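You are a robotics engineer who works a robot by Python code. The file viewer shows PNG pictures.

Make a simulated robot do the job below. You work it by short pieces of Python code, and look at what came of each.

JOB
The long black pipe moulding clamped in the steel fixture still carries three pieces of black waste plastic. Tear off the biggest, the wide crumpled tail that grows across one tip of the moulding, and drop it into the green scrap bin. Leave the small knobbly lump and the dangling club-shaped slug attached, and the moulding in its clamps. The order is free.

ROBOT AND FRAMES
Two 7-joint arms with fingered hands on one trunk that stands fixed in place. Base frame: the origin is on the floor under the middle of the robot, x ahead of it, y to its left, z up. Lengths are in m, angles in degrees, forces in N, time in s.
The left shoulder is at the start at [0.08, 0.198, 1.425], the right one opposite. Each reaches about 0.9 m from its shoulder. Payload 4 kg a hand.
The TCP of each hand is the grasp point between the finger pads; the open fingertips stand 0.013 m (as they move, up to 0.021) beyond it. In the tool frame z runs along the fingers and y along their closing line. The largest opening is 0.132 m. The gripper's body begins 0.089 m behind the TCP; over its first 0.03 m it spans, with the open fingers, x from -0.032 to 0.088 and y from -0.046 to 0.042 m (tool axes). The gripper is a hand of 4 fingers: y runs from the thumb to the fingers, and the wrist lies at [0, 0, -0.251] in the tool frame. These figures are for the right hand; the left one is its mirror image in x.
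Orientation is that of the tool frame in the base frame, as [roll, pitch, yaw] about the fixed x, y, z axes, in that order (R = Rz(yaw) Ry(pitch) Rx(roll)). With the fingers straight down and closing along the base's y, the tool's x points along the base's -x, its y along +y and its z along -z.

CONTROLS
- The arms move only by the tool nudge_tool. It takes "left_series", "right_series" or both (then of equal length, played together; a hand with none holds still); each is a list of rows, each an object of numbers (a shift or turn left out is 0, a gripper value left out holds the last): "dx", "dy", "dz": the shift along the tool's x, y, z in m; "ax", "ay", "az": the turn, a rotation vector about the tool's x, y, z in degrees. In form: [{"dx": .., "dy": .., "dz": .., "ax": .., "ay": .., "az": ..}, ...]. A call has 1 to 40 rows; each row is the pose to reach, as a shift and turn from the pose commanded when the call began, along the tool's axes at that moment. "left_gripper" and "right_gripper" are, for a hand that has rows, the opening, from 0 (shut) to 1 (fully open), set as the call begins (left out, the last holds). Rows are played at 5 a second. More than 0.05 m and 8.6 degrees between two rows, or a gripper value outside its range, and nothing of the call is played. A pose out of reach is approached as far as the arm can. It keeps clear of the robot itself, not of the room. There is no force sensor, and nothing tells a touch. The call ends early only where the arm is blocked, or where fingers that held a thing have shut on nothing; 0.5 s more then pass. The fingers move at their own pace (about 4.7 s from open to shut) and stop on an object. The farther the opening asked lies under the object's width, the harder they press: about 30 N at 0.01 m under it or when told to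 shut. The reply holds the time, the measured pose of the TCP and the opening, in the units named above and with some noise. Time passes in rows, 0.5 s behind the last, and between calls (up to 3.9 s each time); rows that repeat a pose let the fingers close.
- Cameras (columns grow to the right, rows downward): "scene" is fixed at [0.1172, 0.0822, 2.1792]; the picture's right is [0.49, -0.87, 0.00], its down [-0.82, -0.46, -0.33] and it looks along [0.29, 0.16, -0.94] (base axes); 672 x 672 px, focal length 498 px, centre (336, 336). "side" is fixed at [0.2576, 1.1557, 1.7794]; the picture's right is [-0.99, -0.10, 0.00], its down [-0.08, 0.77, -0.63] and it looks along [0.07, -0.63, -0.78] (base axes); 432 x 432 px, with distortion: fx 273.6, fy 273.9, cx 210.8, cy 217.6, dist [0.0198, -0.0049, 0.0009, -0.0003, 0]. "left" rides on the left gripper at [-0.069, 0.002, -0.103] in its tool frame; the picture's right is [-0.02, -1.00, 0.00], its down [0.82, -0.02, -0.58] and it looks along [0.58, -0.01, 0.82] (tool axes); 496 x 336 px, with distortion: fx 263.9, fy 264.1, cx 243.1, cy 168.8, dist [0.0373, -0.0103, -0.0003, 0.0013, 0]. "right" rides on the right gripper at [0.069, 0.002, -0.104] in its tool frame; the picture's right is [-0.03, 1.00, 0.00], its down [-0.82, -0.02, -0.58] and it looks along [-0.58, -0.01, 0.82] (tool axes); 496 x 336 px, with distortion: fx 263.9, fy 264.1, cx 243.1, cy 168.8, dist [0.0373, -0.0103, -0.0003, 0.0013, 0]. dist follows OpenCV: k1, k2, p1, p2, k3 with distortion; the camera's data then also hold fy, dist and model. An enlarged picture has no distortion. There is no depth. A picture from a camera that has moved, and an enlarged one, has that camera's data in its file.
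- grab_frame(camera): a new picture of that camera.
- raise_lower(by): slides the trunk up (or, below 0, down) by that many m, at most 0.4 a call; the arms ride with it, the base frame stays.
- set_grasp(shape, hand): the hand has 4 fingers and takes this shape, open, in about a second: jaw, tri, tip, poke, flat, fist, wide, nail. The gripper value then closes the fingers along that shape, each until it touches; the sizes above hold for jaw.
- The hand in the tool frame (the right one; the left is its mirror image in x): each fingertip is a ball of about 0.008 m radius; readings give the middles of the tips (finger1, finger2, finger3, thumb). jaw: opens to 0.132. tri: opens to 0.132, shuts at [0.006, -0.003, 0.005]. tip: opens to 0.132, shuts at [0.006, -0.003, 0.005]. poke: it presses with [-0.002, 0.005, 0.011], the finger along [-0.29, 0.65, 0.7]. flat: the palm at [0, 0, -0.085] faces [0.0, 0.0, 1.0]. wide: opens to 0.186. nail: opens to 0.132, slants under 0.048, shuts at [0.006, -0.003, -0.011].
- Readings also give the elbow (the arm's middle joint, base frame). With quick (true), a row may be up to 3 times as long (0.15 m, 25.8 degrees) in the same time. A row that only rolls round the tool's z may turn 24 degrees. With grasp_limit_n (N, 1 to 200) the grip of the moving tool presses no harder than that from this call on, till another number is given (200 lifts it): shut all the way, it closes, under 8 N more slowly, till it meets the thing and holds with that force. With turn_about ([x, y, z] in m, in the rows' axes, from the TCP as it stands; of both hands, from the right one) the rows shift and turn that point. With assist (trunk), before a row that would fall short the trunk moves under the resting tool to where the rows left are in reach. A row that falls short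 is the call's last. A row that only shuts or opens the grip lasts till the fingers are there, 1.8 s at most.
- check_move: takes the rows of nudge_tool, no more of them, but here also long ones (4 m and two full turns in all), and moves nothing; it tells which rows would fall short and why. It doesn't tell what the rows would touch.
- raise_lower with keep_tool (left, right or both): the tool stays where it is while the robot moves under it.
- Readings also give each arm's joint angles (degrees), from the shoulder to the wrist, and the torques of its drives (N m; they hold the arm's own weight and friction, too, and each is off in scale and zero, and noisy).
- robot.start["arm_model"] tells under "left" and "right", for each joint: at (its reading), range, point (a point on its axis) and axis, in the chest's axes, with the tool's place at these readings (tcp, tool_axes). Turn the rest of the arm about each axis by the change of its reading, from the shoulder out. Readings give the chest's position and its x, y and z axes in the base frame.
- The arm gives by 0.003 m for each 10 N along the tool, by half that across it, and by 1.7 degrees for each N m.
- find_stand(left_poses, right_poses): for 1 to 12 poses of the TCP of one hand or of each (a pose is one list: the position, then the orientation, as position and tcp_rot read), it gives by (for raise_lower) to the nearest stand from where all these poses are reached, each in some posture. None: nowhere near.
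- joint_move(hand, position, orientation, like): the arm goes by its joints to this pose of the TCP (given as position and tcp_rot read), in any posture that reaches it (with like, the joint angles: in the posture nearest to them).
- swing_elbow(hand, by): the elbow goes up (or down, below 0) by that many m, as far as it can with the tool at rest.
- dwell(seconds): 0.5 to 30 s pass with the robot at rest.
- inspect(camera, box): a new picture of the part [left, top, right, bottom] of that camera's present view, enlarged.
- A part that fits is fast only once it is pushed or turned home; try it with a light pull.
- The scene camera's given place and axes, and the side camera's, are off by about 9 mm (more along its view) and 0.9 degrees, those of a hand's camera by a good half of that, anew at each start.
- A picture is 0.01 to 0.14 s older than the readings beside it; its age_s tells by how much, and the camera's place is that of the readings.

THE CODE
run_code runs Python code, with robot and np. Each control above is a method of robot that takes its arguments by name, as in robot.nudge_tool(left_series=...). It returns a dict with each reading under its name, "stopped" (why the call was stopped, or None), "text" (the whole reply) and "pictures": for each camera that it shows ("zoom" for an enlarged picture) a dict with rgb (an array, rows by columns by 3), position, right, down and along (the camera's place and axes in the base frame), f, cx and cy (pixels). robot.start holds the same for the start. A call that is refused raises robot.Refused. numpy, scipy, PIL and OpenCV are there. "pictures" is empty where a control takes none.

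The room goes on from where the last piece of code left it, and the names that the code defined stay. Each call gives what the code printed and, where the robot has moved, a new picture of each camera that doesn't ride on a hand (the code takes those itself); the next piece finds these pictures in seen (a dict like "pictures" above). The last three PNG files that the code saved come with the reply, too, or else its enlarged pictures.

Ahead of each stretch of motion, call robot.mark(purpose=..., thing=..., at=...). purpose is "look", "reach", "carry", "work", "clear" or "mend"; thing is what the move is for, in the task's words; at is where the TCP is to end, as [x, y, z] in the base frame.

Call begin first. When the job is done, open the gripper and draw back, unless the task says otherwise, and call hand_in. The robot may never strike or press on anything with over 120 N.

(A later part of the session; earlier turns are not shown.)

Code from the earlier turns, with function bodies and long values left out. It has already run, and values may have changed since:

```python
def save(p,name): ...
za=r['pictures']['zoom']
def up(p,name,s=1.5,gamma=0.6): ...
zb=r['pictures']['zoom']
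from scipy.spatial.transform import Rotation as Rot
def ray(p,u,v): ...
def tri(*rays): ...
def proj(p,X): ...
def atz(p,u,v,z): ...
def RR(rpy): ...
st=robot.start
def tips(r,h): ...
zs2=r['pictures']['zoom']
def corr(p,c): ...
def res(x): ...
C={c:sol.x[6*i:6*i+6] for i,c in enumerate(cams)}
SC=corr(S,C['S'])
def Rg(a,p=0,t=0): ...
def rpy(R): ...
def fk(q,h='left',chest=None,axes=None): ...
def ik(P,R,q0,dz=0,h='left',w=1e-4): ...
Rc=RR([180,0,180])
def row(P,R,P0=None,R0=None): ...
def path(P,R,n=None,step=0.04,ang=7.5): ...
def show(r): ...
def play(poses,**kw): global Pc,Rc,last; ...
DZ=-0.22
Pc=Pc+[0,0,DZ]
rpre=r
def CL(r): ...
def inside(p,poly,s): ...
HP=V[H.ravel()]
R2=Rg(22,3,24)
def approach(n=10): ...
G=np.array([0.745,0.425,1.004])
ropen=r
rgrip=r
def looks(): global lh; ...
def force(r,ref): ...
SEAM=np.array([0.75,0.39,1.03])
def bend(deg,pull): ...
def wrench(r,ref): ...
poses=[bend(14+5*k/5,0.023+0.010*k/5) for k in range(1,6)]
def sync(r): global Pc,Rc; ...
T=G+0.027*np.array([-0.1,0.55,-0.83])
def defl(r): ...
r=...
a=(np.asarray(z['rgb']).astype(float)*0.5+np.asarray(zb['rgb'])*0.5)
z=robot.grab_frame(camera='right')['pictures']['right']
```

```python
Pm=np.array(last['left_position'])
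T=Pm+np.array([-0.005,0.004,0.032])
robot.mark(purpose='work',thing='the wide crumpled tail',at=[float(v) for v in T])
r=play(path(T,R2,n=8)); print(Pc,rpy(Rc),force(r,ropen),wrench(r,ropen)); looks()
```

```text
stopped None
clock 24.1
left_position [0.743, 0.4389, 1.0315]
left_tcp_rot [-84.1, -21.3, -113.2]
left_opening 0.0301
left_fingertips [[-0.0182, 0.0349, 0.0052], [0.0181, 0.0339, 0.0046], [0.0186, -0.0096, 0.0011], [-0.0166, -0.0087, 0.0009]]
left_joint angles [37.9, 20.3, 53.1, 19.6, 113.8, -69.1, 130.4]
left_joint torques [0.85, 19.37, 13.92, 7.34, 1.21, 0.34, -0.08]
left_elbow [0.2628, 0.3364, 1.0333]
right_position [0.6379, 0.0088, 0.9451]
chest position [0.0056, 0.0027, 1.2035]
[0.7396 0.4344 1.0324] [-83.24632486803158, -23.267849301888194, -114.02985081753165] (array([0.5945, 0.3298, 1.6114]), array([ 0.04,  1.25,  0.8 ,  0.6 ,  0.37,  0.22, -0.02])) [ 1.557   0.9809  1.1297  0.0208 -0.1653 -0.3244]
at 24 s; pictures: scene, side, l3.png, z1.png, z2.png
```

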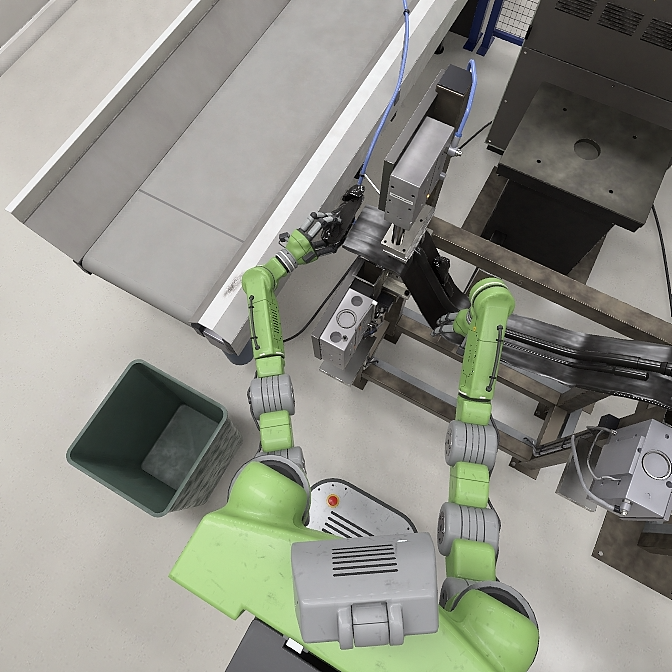

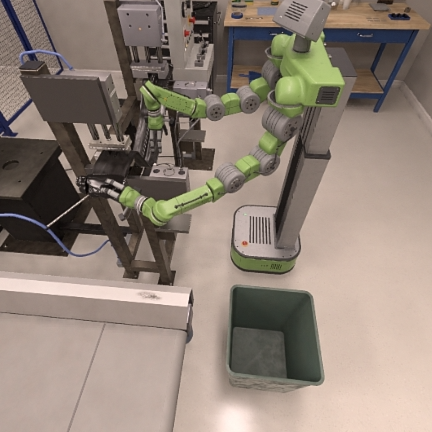

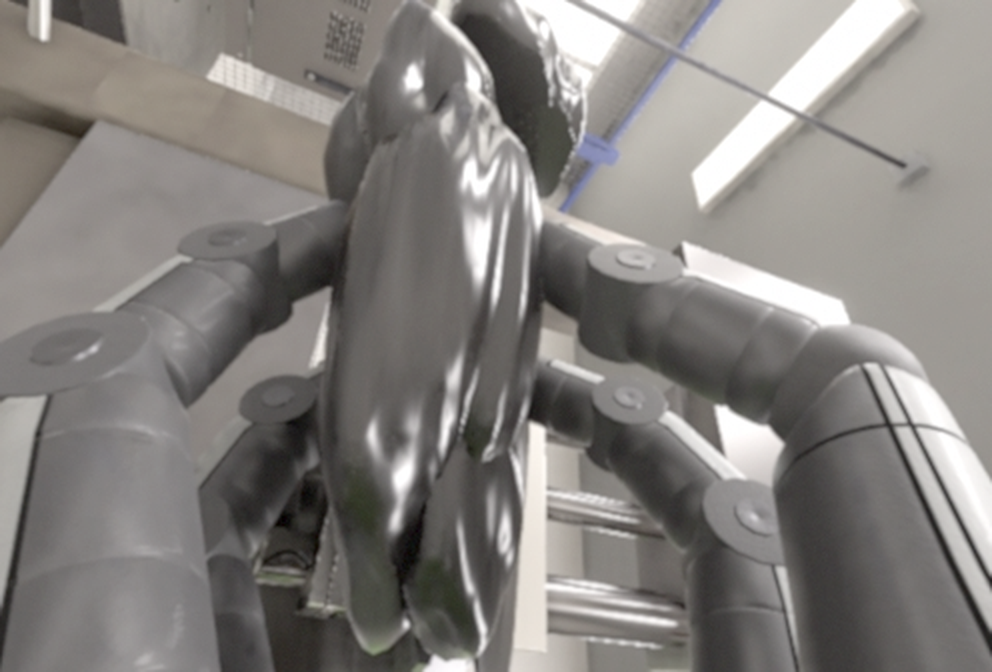

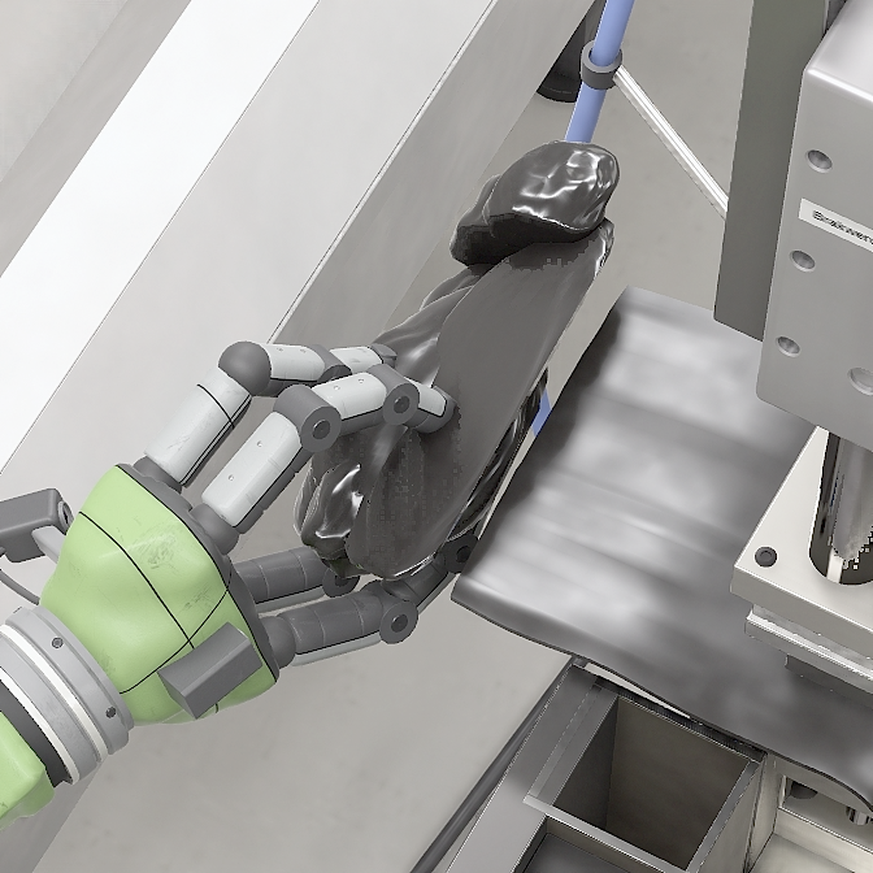

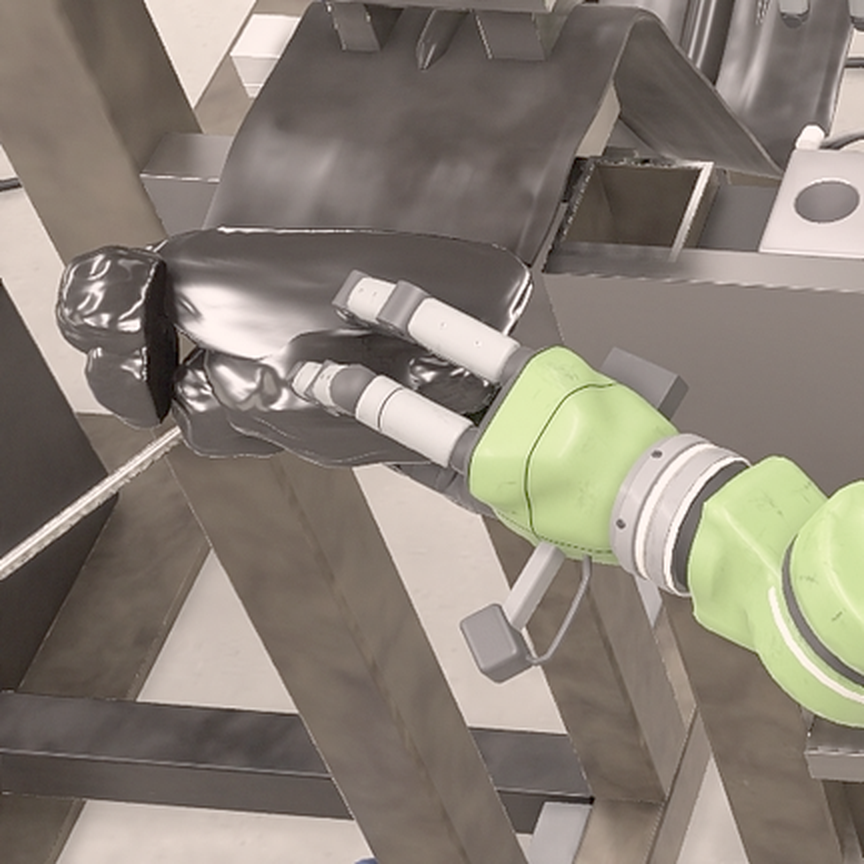

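```python
zs2C=corr(zs2,C['D'])
B=[tri(ray(SC,*a),ray(zs2C,b[0]/2,b[1]/2)) for a,b in [((137,360),(318,755)),((67,458),(712,797)),((230,413),(335,396)),((159,516),(665,423))]]
print(B); BC=np.mean([b[0] for b in B],0); print(BC)
az=np.arctan2(BC[1]-0.198,BC[0]-0.08); er=np.array([np.cos(az),np.sin(az),0]); pit=np.radians(72)
zt=er*np.cos(pit)-np.array([0,0,np.sin(pit)]); xt=-er*np.sin(pit)-np.array([0,0,np.cos(pit)]); R3=np.stack([xt,np.cross(zt,xt),zt],1)
DP=np.r_[(BC-0.02*er)[:2],0.61]
q0,e,_=ik(Pc,Rc,np.array(last['left_joint angles']),DZ); q1,e1,er1=ik(DP,R3,np.array([95,20,35,20,30,-60,130.]),DZ); print(q0,e,q1,e1,er1)
chest=np.array(st['chest position'])+[0,0,DZ]
sm=lambda t:(lambda u:3*u*u-2*u**3)(np.clip(t,0,1))
tailT=(HP[::50]-Pm)@R2
n=34; poses=[]
for k in range(1,n+1):
    t=k/n; s=0.25*t+0.75*sm(t); u=sm((t-0.25)/0.75)
    q=q0+(q1-q0)*u; q[0]=q0[0]+(q1[0]-q0[0])*s
    P,R,pts,_=fk(q,chest=chest); R=Rot.from_matrix(R).as_matrix(); poses.append((P,R))
pp,pr=Pc,Rc
for P,R in poses:
    W=tailT@R.T+P; m=(W[:,0]>0.33)&(W[:,1]>0.58)
    print(P,round(np.linalg.norm(P-pp),3),round(np.degrees(Rot.from_matrix(pr.T@R).magnitude()),1),'low over conveyor',W[m,2].min().round(3) if m.any() else None,'low',W[:,2].min().round(3)); pp,pr=P,R
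try: print(robot.check_move(left_series=[row(p,R) for p,R in poses])['text'])
except robot.Refused as e: print(e)
```

```text
[(array([0.2151, 0.9393, 0.5016]), [0.0011, 0.0011]), (array([-0.1677,  0.9386,  0.5076]), [0.002, 0.002]), (array([0.2164, 0.5532, 0.506 ]), [0.0027, 0.0027]), (array([-0.1634,  0.5639,  0.5365]), [0.0016, 0.0016])]
[0.0251 0.7488 0.5129]
[ 37.5033  21.1869  51.2639  19.2378 115.2424 -69.1278 130.6495] 1.6038738711326968e-08 [ 95.7252   5.8823  42.6083  28.3425  19.014  -69.105  108.9844] 2.4533081610096843e-08 9.333630564419458e-06
[0.7373 0.4406 1.0324] 0.007 0.5 low over conveyor None low 0.982
[0.7341 0.4492 1.0324] 0.009 0.8 low over conveyor None low 0.982
[0.7298 0.46   1.0324] 0.012 1.0 low over conveyor None low 0.982
[0.7245 0.4729 1.0324] 0.014 1.1 low over conveyor None low 0.982
[0.718  0.4876 1.0324] 0.016 1.3 low over conveyor None low 0.982
[0.7104 0.5039 1.0324] 0.018 1.5 low over conveyor None low 0.982
[0.7015 0.5216 1.0324] 0.02 1.6 low over conveyor None low 0.982
[0.6913 0.5404 1.0324] 0.021 1.8 low over conveyor 1.014 low 0.982
[0.6798 0.5601 1.0318] 0.023 1.9 low over conveyor 0.986 low 0.981
[0.667  0.5802 1.0268] 0.024 2.2 low over conveyor 0.975 low 0.975
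[0.6527 0.6003 1.0173] 0.026 2.8 low over conveyor 0.963 low 0.963
[0.6368 0.6203 1.0036] 0.029 3.4 low over conveyor 0.946 low 0.946
[0.6191 0.6402 0.9862] 0.032 4.0 low over conveyor 0.924 low 0.924
[0.5993 0.6596 0.9654] 0.035 4.6 low over conveyor 0.898 low 0.898
[0.5771 0.6783 0.9419] 0.037 5.0 low over conveyor 0.87 low 0.87
[0.5523 0.6961 0.9161] 0.04 5.4 low over conveyor 0.839 low 0.839
[0.5248 0.7127 0.8886] 0.042 5.8 low over conveyor 0.806 low 0.806
[0.4947 0.7276 0.8601] 0.044 6.0 low over conveyor 0.773 low 0.773
[0.462  0.7406 0.8312] 0.046 6.2 low over conveyor 0.74 low 0.74
[0.427  0.7514 0.8026] 0.046 6.3 low over conveyor 0.707 low 0.707
[0.3903 0.7598 0.7749] 0.047 6.3 low over conveyor 0.676 low 0.676
[0.3522 0.7657 0.7486] 0.047 6.3 low over conveyor 0.646 low 0.646
[0.3135 0.769  0.7242] 0.046 6.1 low over conveyor 0.62 low 0.62
[0.2748 0.7699 0.702 ] 0.045 6.0 low over conveyor 0.611 low 0.597
[0.237  0.7686 0.6824] 0.043 5.7 low over conveyor None low 0.576
[0.2006 0.7655 0.6653] 0.04 5.4 low over conveyor None low 0.56
[0.1663 0.7609 0.6509] 0.037 5.0 low over conveyor None low 0.545
[0.1348 0.7554 0.639 ] 0.034 4.6 low over conveyor None low 0.531
[0.1065 0.7494 0.6295] 0.03 4.1 low over conveyor None low 0.52
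[0.0819 0.7434 0.6221] 0.026 3.5 low over conveyor None low 0.512
[0.0613 0.7379 0.6167] 0.022 2.8 low over conveyor None low 0.506
[0.0451 0.7334 0.6129] 0.017 2.1 low over conveyor None low 0.501
[0.0336 0.7303 0.6107] 0.012 1.3 low over conveyor None low 0.498
[0.0271 0.7289 0.61  ] 0.007 0.6 low over conveyor None low 0.498
every row is in reach
left fingertips at the last pose, as now bent (base frame): [[-0.013, 0.76, 0.624], [-0.009, 0.726, 0.612], [0.034, 0.73, 0.616], [0.031, 0.762, 0.628]]
at 24 s; pictures: scene, side
```

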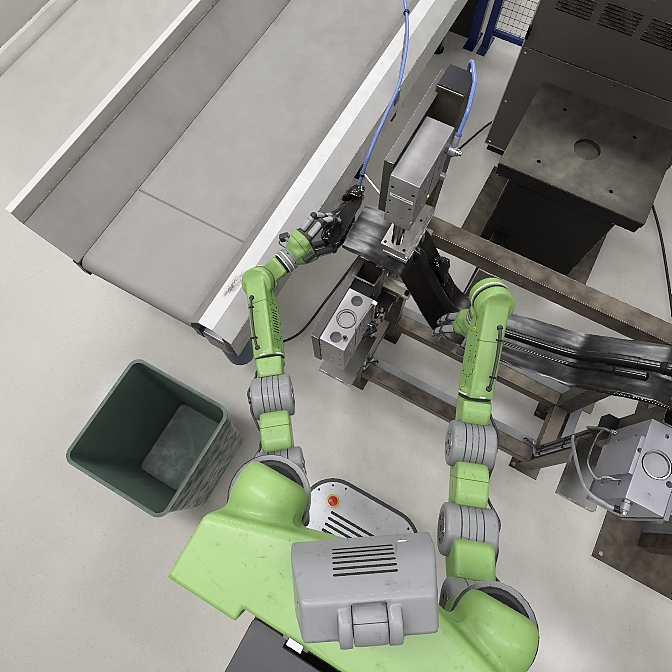

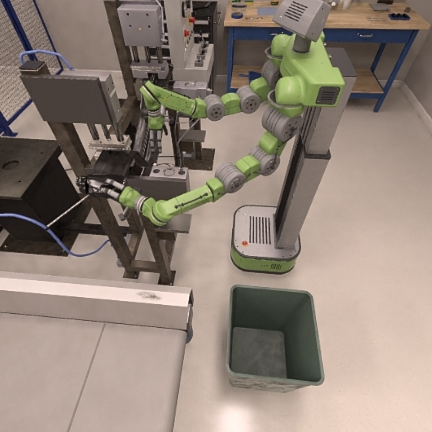

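```python
DP[2]=0.63; q1,e1,er1=ik(DP,R3,q1,DZ)
n=40; poses=[]
for k in range(1,n+1):
    t=k/n; ts=min(1,t/0.8); s=0.3*(1-(1-ts)**2)+0.7*sm(ts); u=sm((t-0.34)/0.66)
    q=q0+(q1-q0)*u; q[0]=q0[0]+(q1[0]-q0[0])*s
    P,R,pts,_=fk(q,chest=chest); poses.append((P,Rot.from_matrix(R).as_matrix()))
pp,pr=Pc,Rc; low=9; ms=0; ma=0
for P,R in poses:
    W=tailT@R.T+P; m=(W[:,0]>0.33)&(W[:,1]>0.58)
    if m.any(): low=min(low,W[m,2].min())
    ms=max(ms,np.linalg.norm(P-pp)); ma=max(ma,np.degrees(Rot.from_matrix(pr.T@R).magnitude())); pp,pr=P,R
chk=robot.check_move(left_series=[row(p,R) for p,R in poses])['text']
print(low,ms,ma,chk); print(np.array([p for p,_ in poses])[::3])
if low>0.85 and ms<0.05 and ma<8.6 and chk.startswith('every row'):
    robot.mark(purpose='carry',thing='the wide crumpled tail, to the green scrap bin',at=[float(v) for v in DP])
    r=play(poses)
    z=robot.grab_frame(camera='left')['pictures']['left']; up(z,'l3.png',2,0.7)
```

```text
0.7561245006727545 0.03833947861672672 5.996072065555152 every row is in reach
left fingertips at the last pose, as now bent (base frame): [[-0.013, 0.759, 0.644], [-0.009, 0.726, 0.632], [0.034, 0.729, 0.636], [0.031, 0.761, 0.648]]
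[[0.7345 0.4481 1.0324]
 [0.7121 0.5003 1.0324]
 [0.6773 0.5643 1.0324]
 [0.6293 0.633  1.0324]
 [0.569  0.6998 1.0324]
 [0.5003 0.7573 1.02  ]
 [0.4269 0.799  0.9747]
 [0.3487 0.8228 0.9057]
 [0.2669 0.8264 0.8262]
 [0.1872 0.8108 0.7511]
 [0.1205 0.7833 0.6922]
 [0.0735 0.7556 0.6544]
 [0.0399 0.7361 0.6355]
 [0.0271 0.7289 0.63  ]]
at 24 s; pictures: scene, side
```

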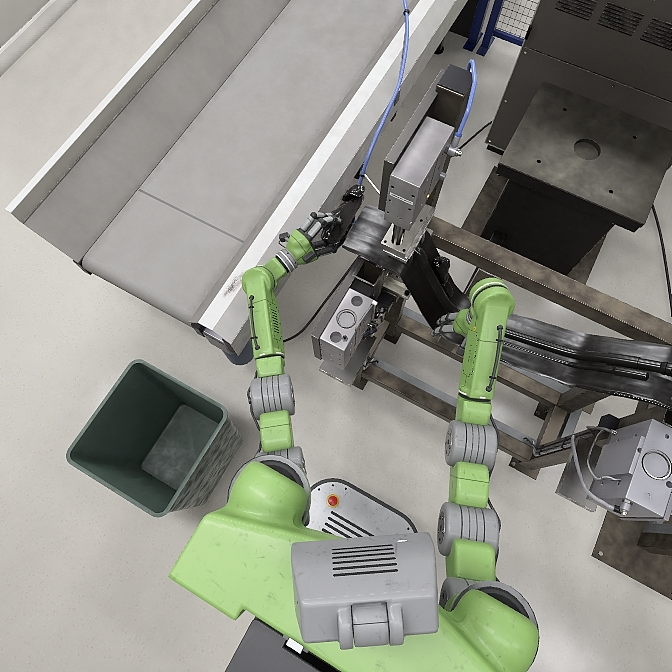

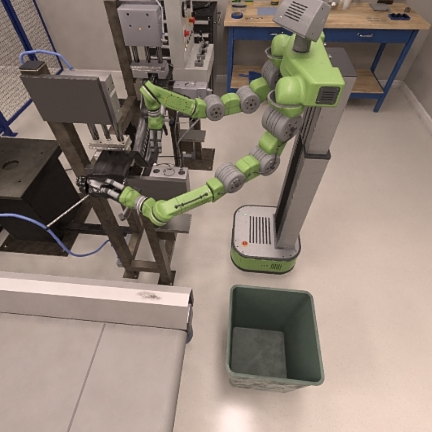

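```python
n=40; poses=[]
for k in range(1,n+1):
    t=k/n; ts=min(1,t/0.8); s=0.3*(1-(1-ts)**2)+0.7*sm(ts); u=sm((t-0.43)/0.57)
    q=q0+(q1-q0)*u; q[0]=q0[0]+(q1[0]-q0[0])*s
    P,R,pts,_=fk(q,chest=chest); poses.append((P,Rot.from_matrix(R).as_matrix()))
pp,pr=Pc,Rc; low=9; ms=0; ma=0
for P,R in poses:
    W=tailT@R.T+P; m=(W[:,0]>0.33)&(W[:,1]>0.58)
    if m.any(): low=min(low,W[m,2].min())
    ms=max(ms,np.linalg.norm(P-pp)); ma=max(ma,np.degrees(Rot.from_matrix(pr.T@R).magnitude())); pp,pr=P,R
chk=robot.check_move(left_series=[row(p,R) for p,R in poses])['text']
print(low,ms,ma,chk)
if low>0.80 and ms<0.05 and ma<8.6 and chk.startswith('every row'):
    robot.mark(purpose='carry',thing='the wide crumpled tail, to the green scrap bin',at=[float(v) for v in DP])
    r=play(poses)
    z=robot.grab_frame(camera='left')['pictures']['left']; up(z,'l3.png',2,0.7)
```

```text
0.7994139298074211 0.03983754683168352 6.965779150952865 every row is in reach
left fingertips at the last pose, as now bent (base frame): [[-0.013, 0.759, 0.644], [-0.009, 0.726, 0.632], [0.034, 0.729, 0.636], [0.031, 0.761, 0.648]]
at 24 s; pictures: scene, side
```

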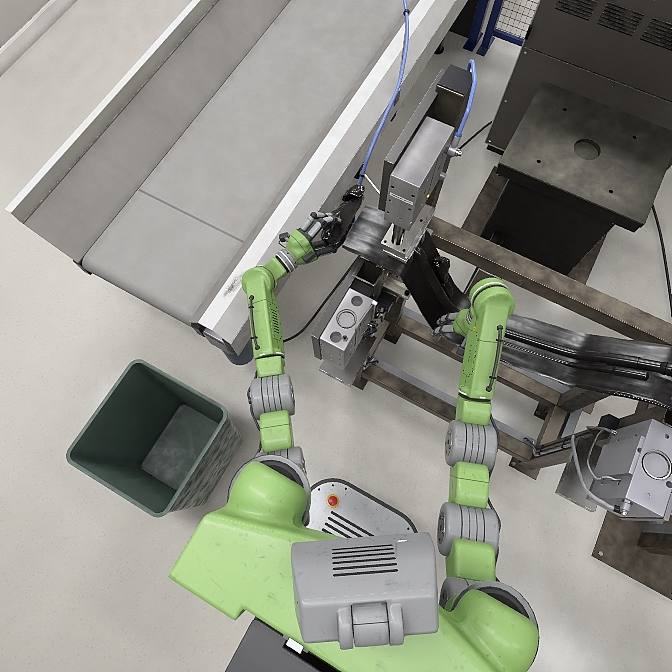

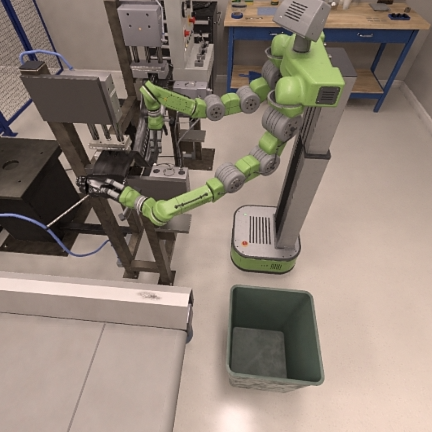

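```python
robot.mark(purpose='carry',thing='the wide crumpled tail, to the green scrap bin',at=[float(v) for v in DP])
r=play(poses)
z=robot.grab_frame(camera='left')['pictures']['left']; up(z,'l3.png',2,0.7)
```

```text
stopped None
clock 32.6
left_position [0.0227, 0.745, 0.643]
left_tcp_rot [-179.8, 20.0, -83.7]
left_opening 0.0305
left_fingertips [[-0.0182, 0.0349, 0.0052], [0.0181, 0.0339, 0.0046], [0.0186, -0.0096, 0.0011], [-0.0166, -0.0076, 0.0011]]
left_joint angles [96.2, 3.2, 52.8, 23.3, 19.4, -69.5, 109.2]
left_joint torques [0.06, 15.82, 12.35, 6.15, 0.0, 0.36, -0.04]
left_elbow [0.0634, 0.3634, 0.9735]
right_position [0.6353, 0.0108, 0.9436]
chest position [0.0017, 0.0021, 1.2052]
at 33 s; pictures: scene, side, l3.png
```

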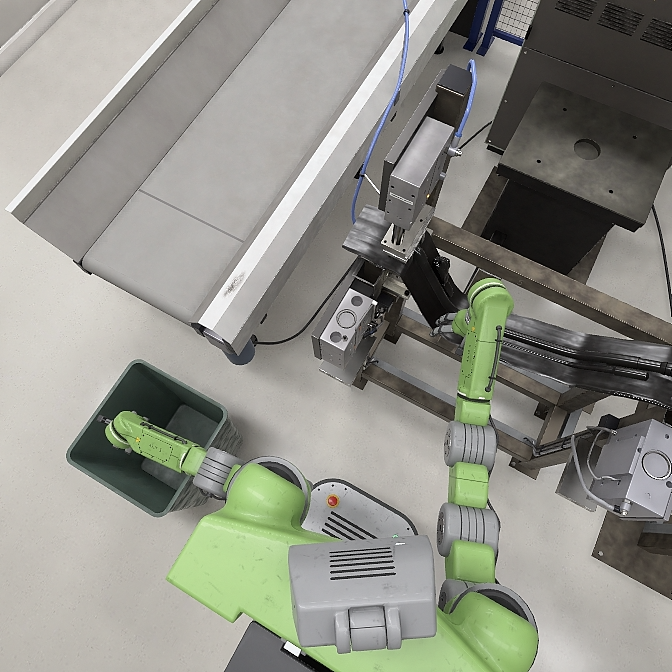

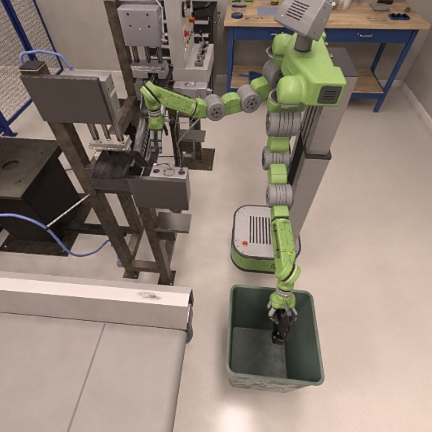

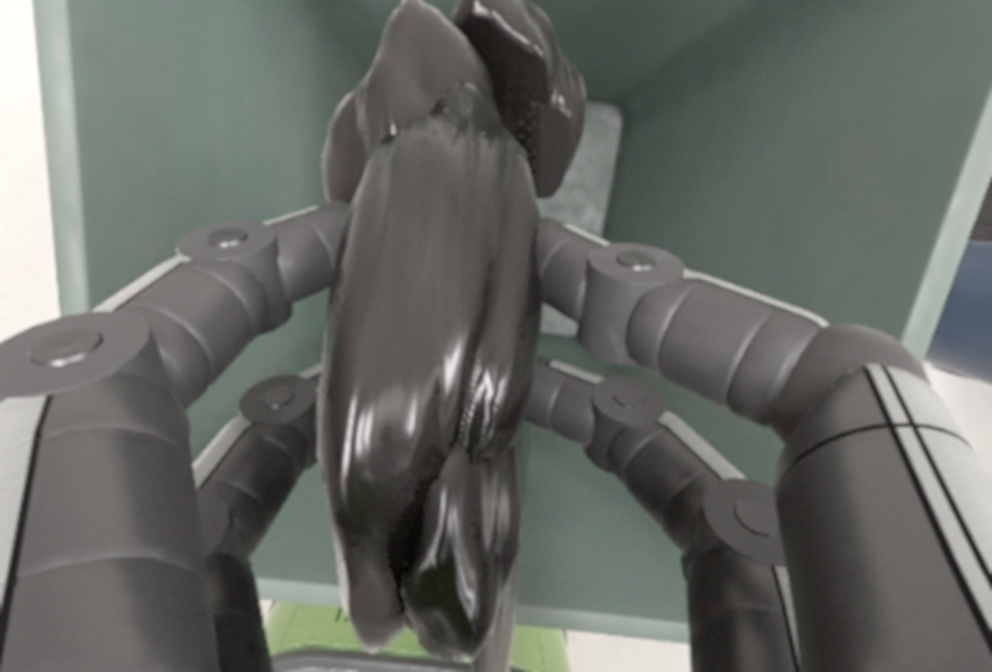

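```python
robot.mark(purpose='clear',thing='the wide crumpled tail, into the green scrap bin',at=[float(v) for v in DP])
r=play([(Pc,Rc)]*2,left_gripper=1.0)
z=robot.grab_frame(camera='left')['pictures']['left']; up(z,'l3.png',2,0.7)
```

```text
stopped None
clock 34.8
left_position [0.0223, 0.7451, 0.6425]
left_tcp_rot [-179.8, 20.0, -83.7]
left_opening 0.1319
left_fingertips [[-0.019, 0.0741, 0.0056], [0.0177, 0.0734, 0.005], [0.018, -0.0743, 0.0052], [-0.0181, -0.0742, 0.0053]]
left_joint angles [96.2, 3.4, 52.6, 23.2, 19.4, -69.4, 109.1]
left_joint torques [0.29, 14.66, 12.14, 6.12, -0.03, 0.34, -0.06]
left_elbow [0.0618, 0.366, 0.9732]
right_position [0.6353, 0.0108, 0.9436]
chest position [0.0017, 0.002, 1.2052]
at 35 s; pictures: scene, side, l3.png
```

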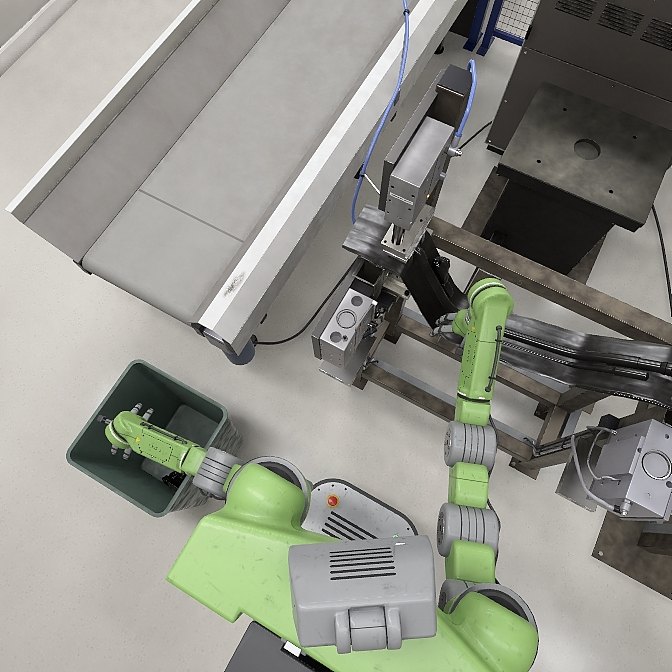

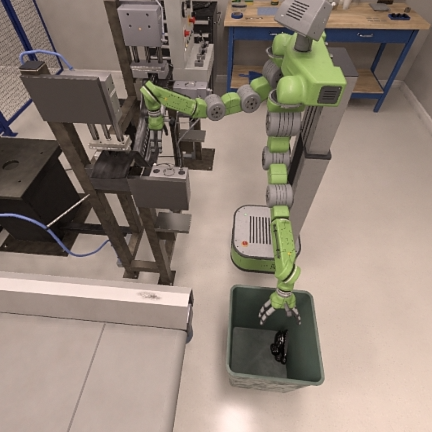

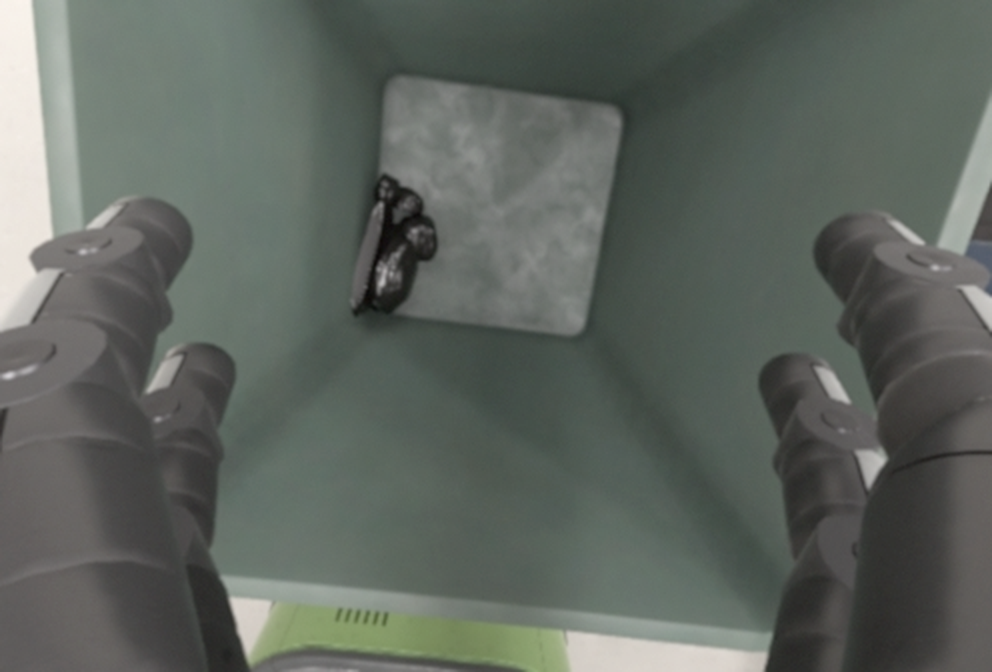

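```python
robot.mark(purpose='clear',thing='the green scrap bin and the moulding',at=[0.022,0.745,0.862])
r=robot.raise_lower(by=0.22); show(r)
a=robot.inspect(camera='scene',box=[320,170,490,340])['pictures']['zoom']; up(a,'z1.png',1.3)
b=robot.inspect(camera='side',box=[140,35,200,95])['pictures']['zoom']; up(b,'z2.png',2)
c=robot.inspect(camera='side',box=[215,275,335,395])['pictures']['zoom']; up(c,'z3.png',2)
```

```text
stopped None
clock 37.9
left_position [0.0234, 0.7445, 0.8632]
left_tcp_rot [-179.8, 20.0, -83.7]
left_opening 0.1319
left_fingertips [[-0.019, 0.0741, 0.0056], [0.0177, 0.0734, 0.005], [0.018, -0.0743, 0.0052], [-0.0181, -0.0742, 0.0053]]
left_joint angles [96.2, 2.6, 55.6, 20.6, 19.3, -69.0, 109.0]
left_joint torques [0.87, 14.15, 12.1, 6.16, 0.05, 0.29, -0.01]
left_elbow [0.061, 0.3701, 1.1966]
right_position [0.6367, 0.0112, 1.1651]
chest position [0.0028, 0.0032, 1.4199]
at 38 s; pictures: scene, side, z1.png, z2.png, z3.png
```

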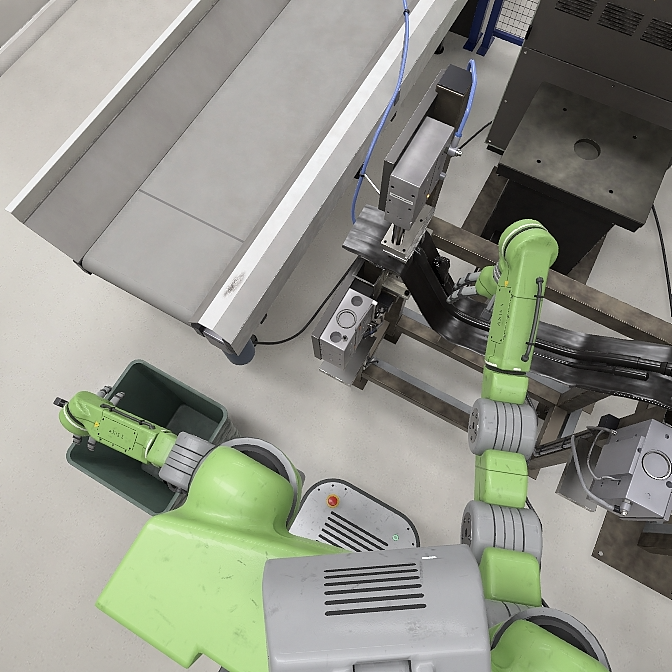

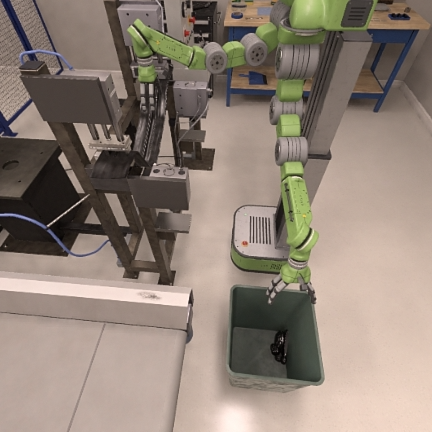

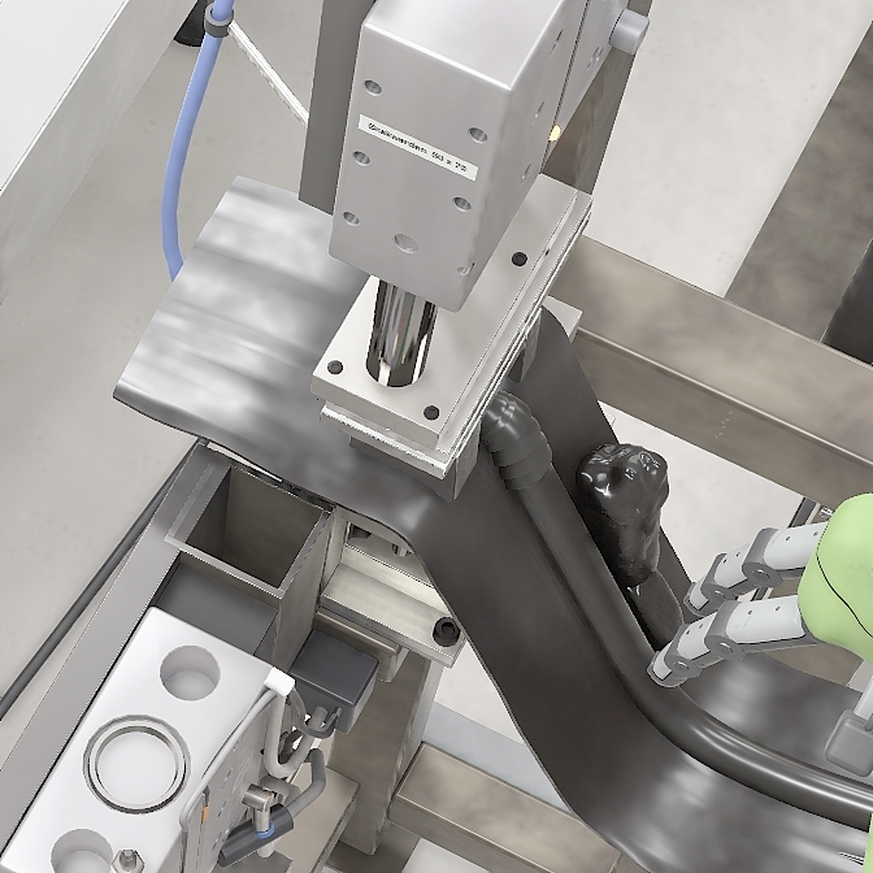

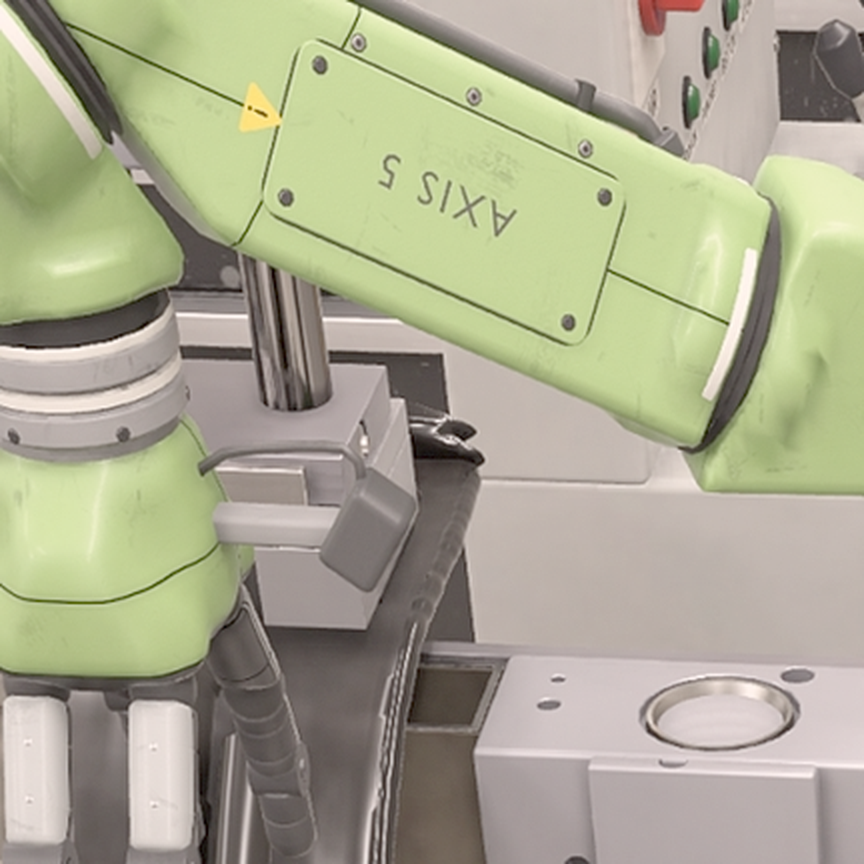

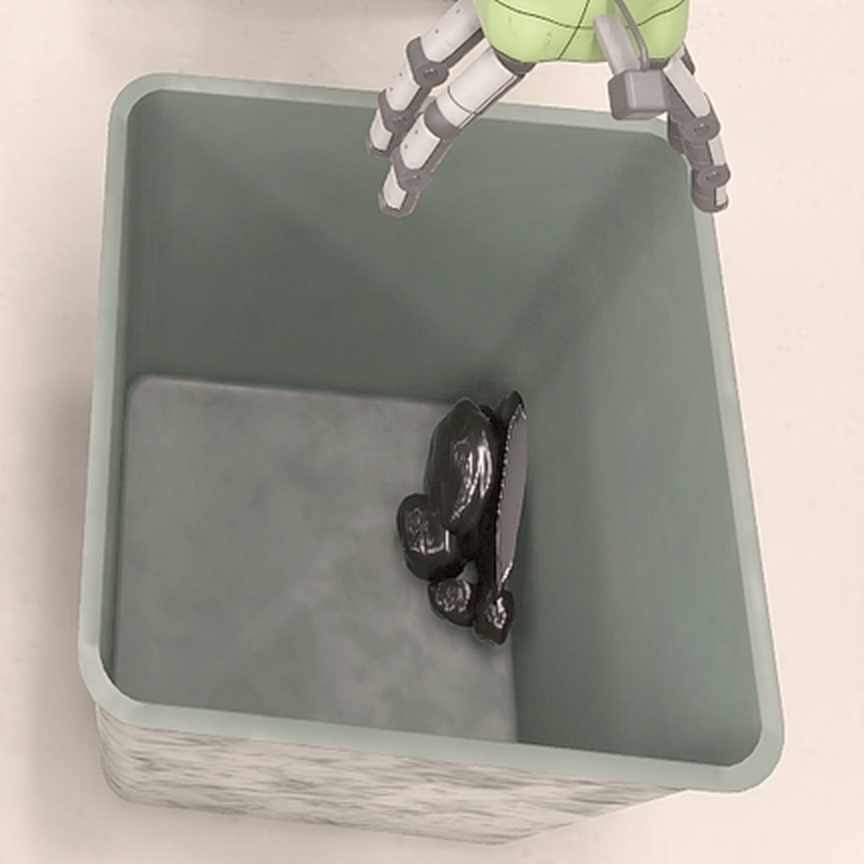

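Request:
hand_in()

```text
Handed in.
```

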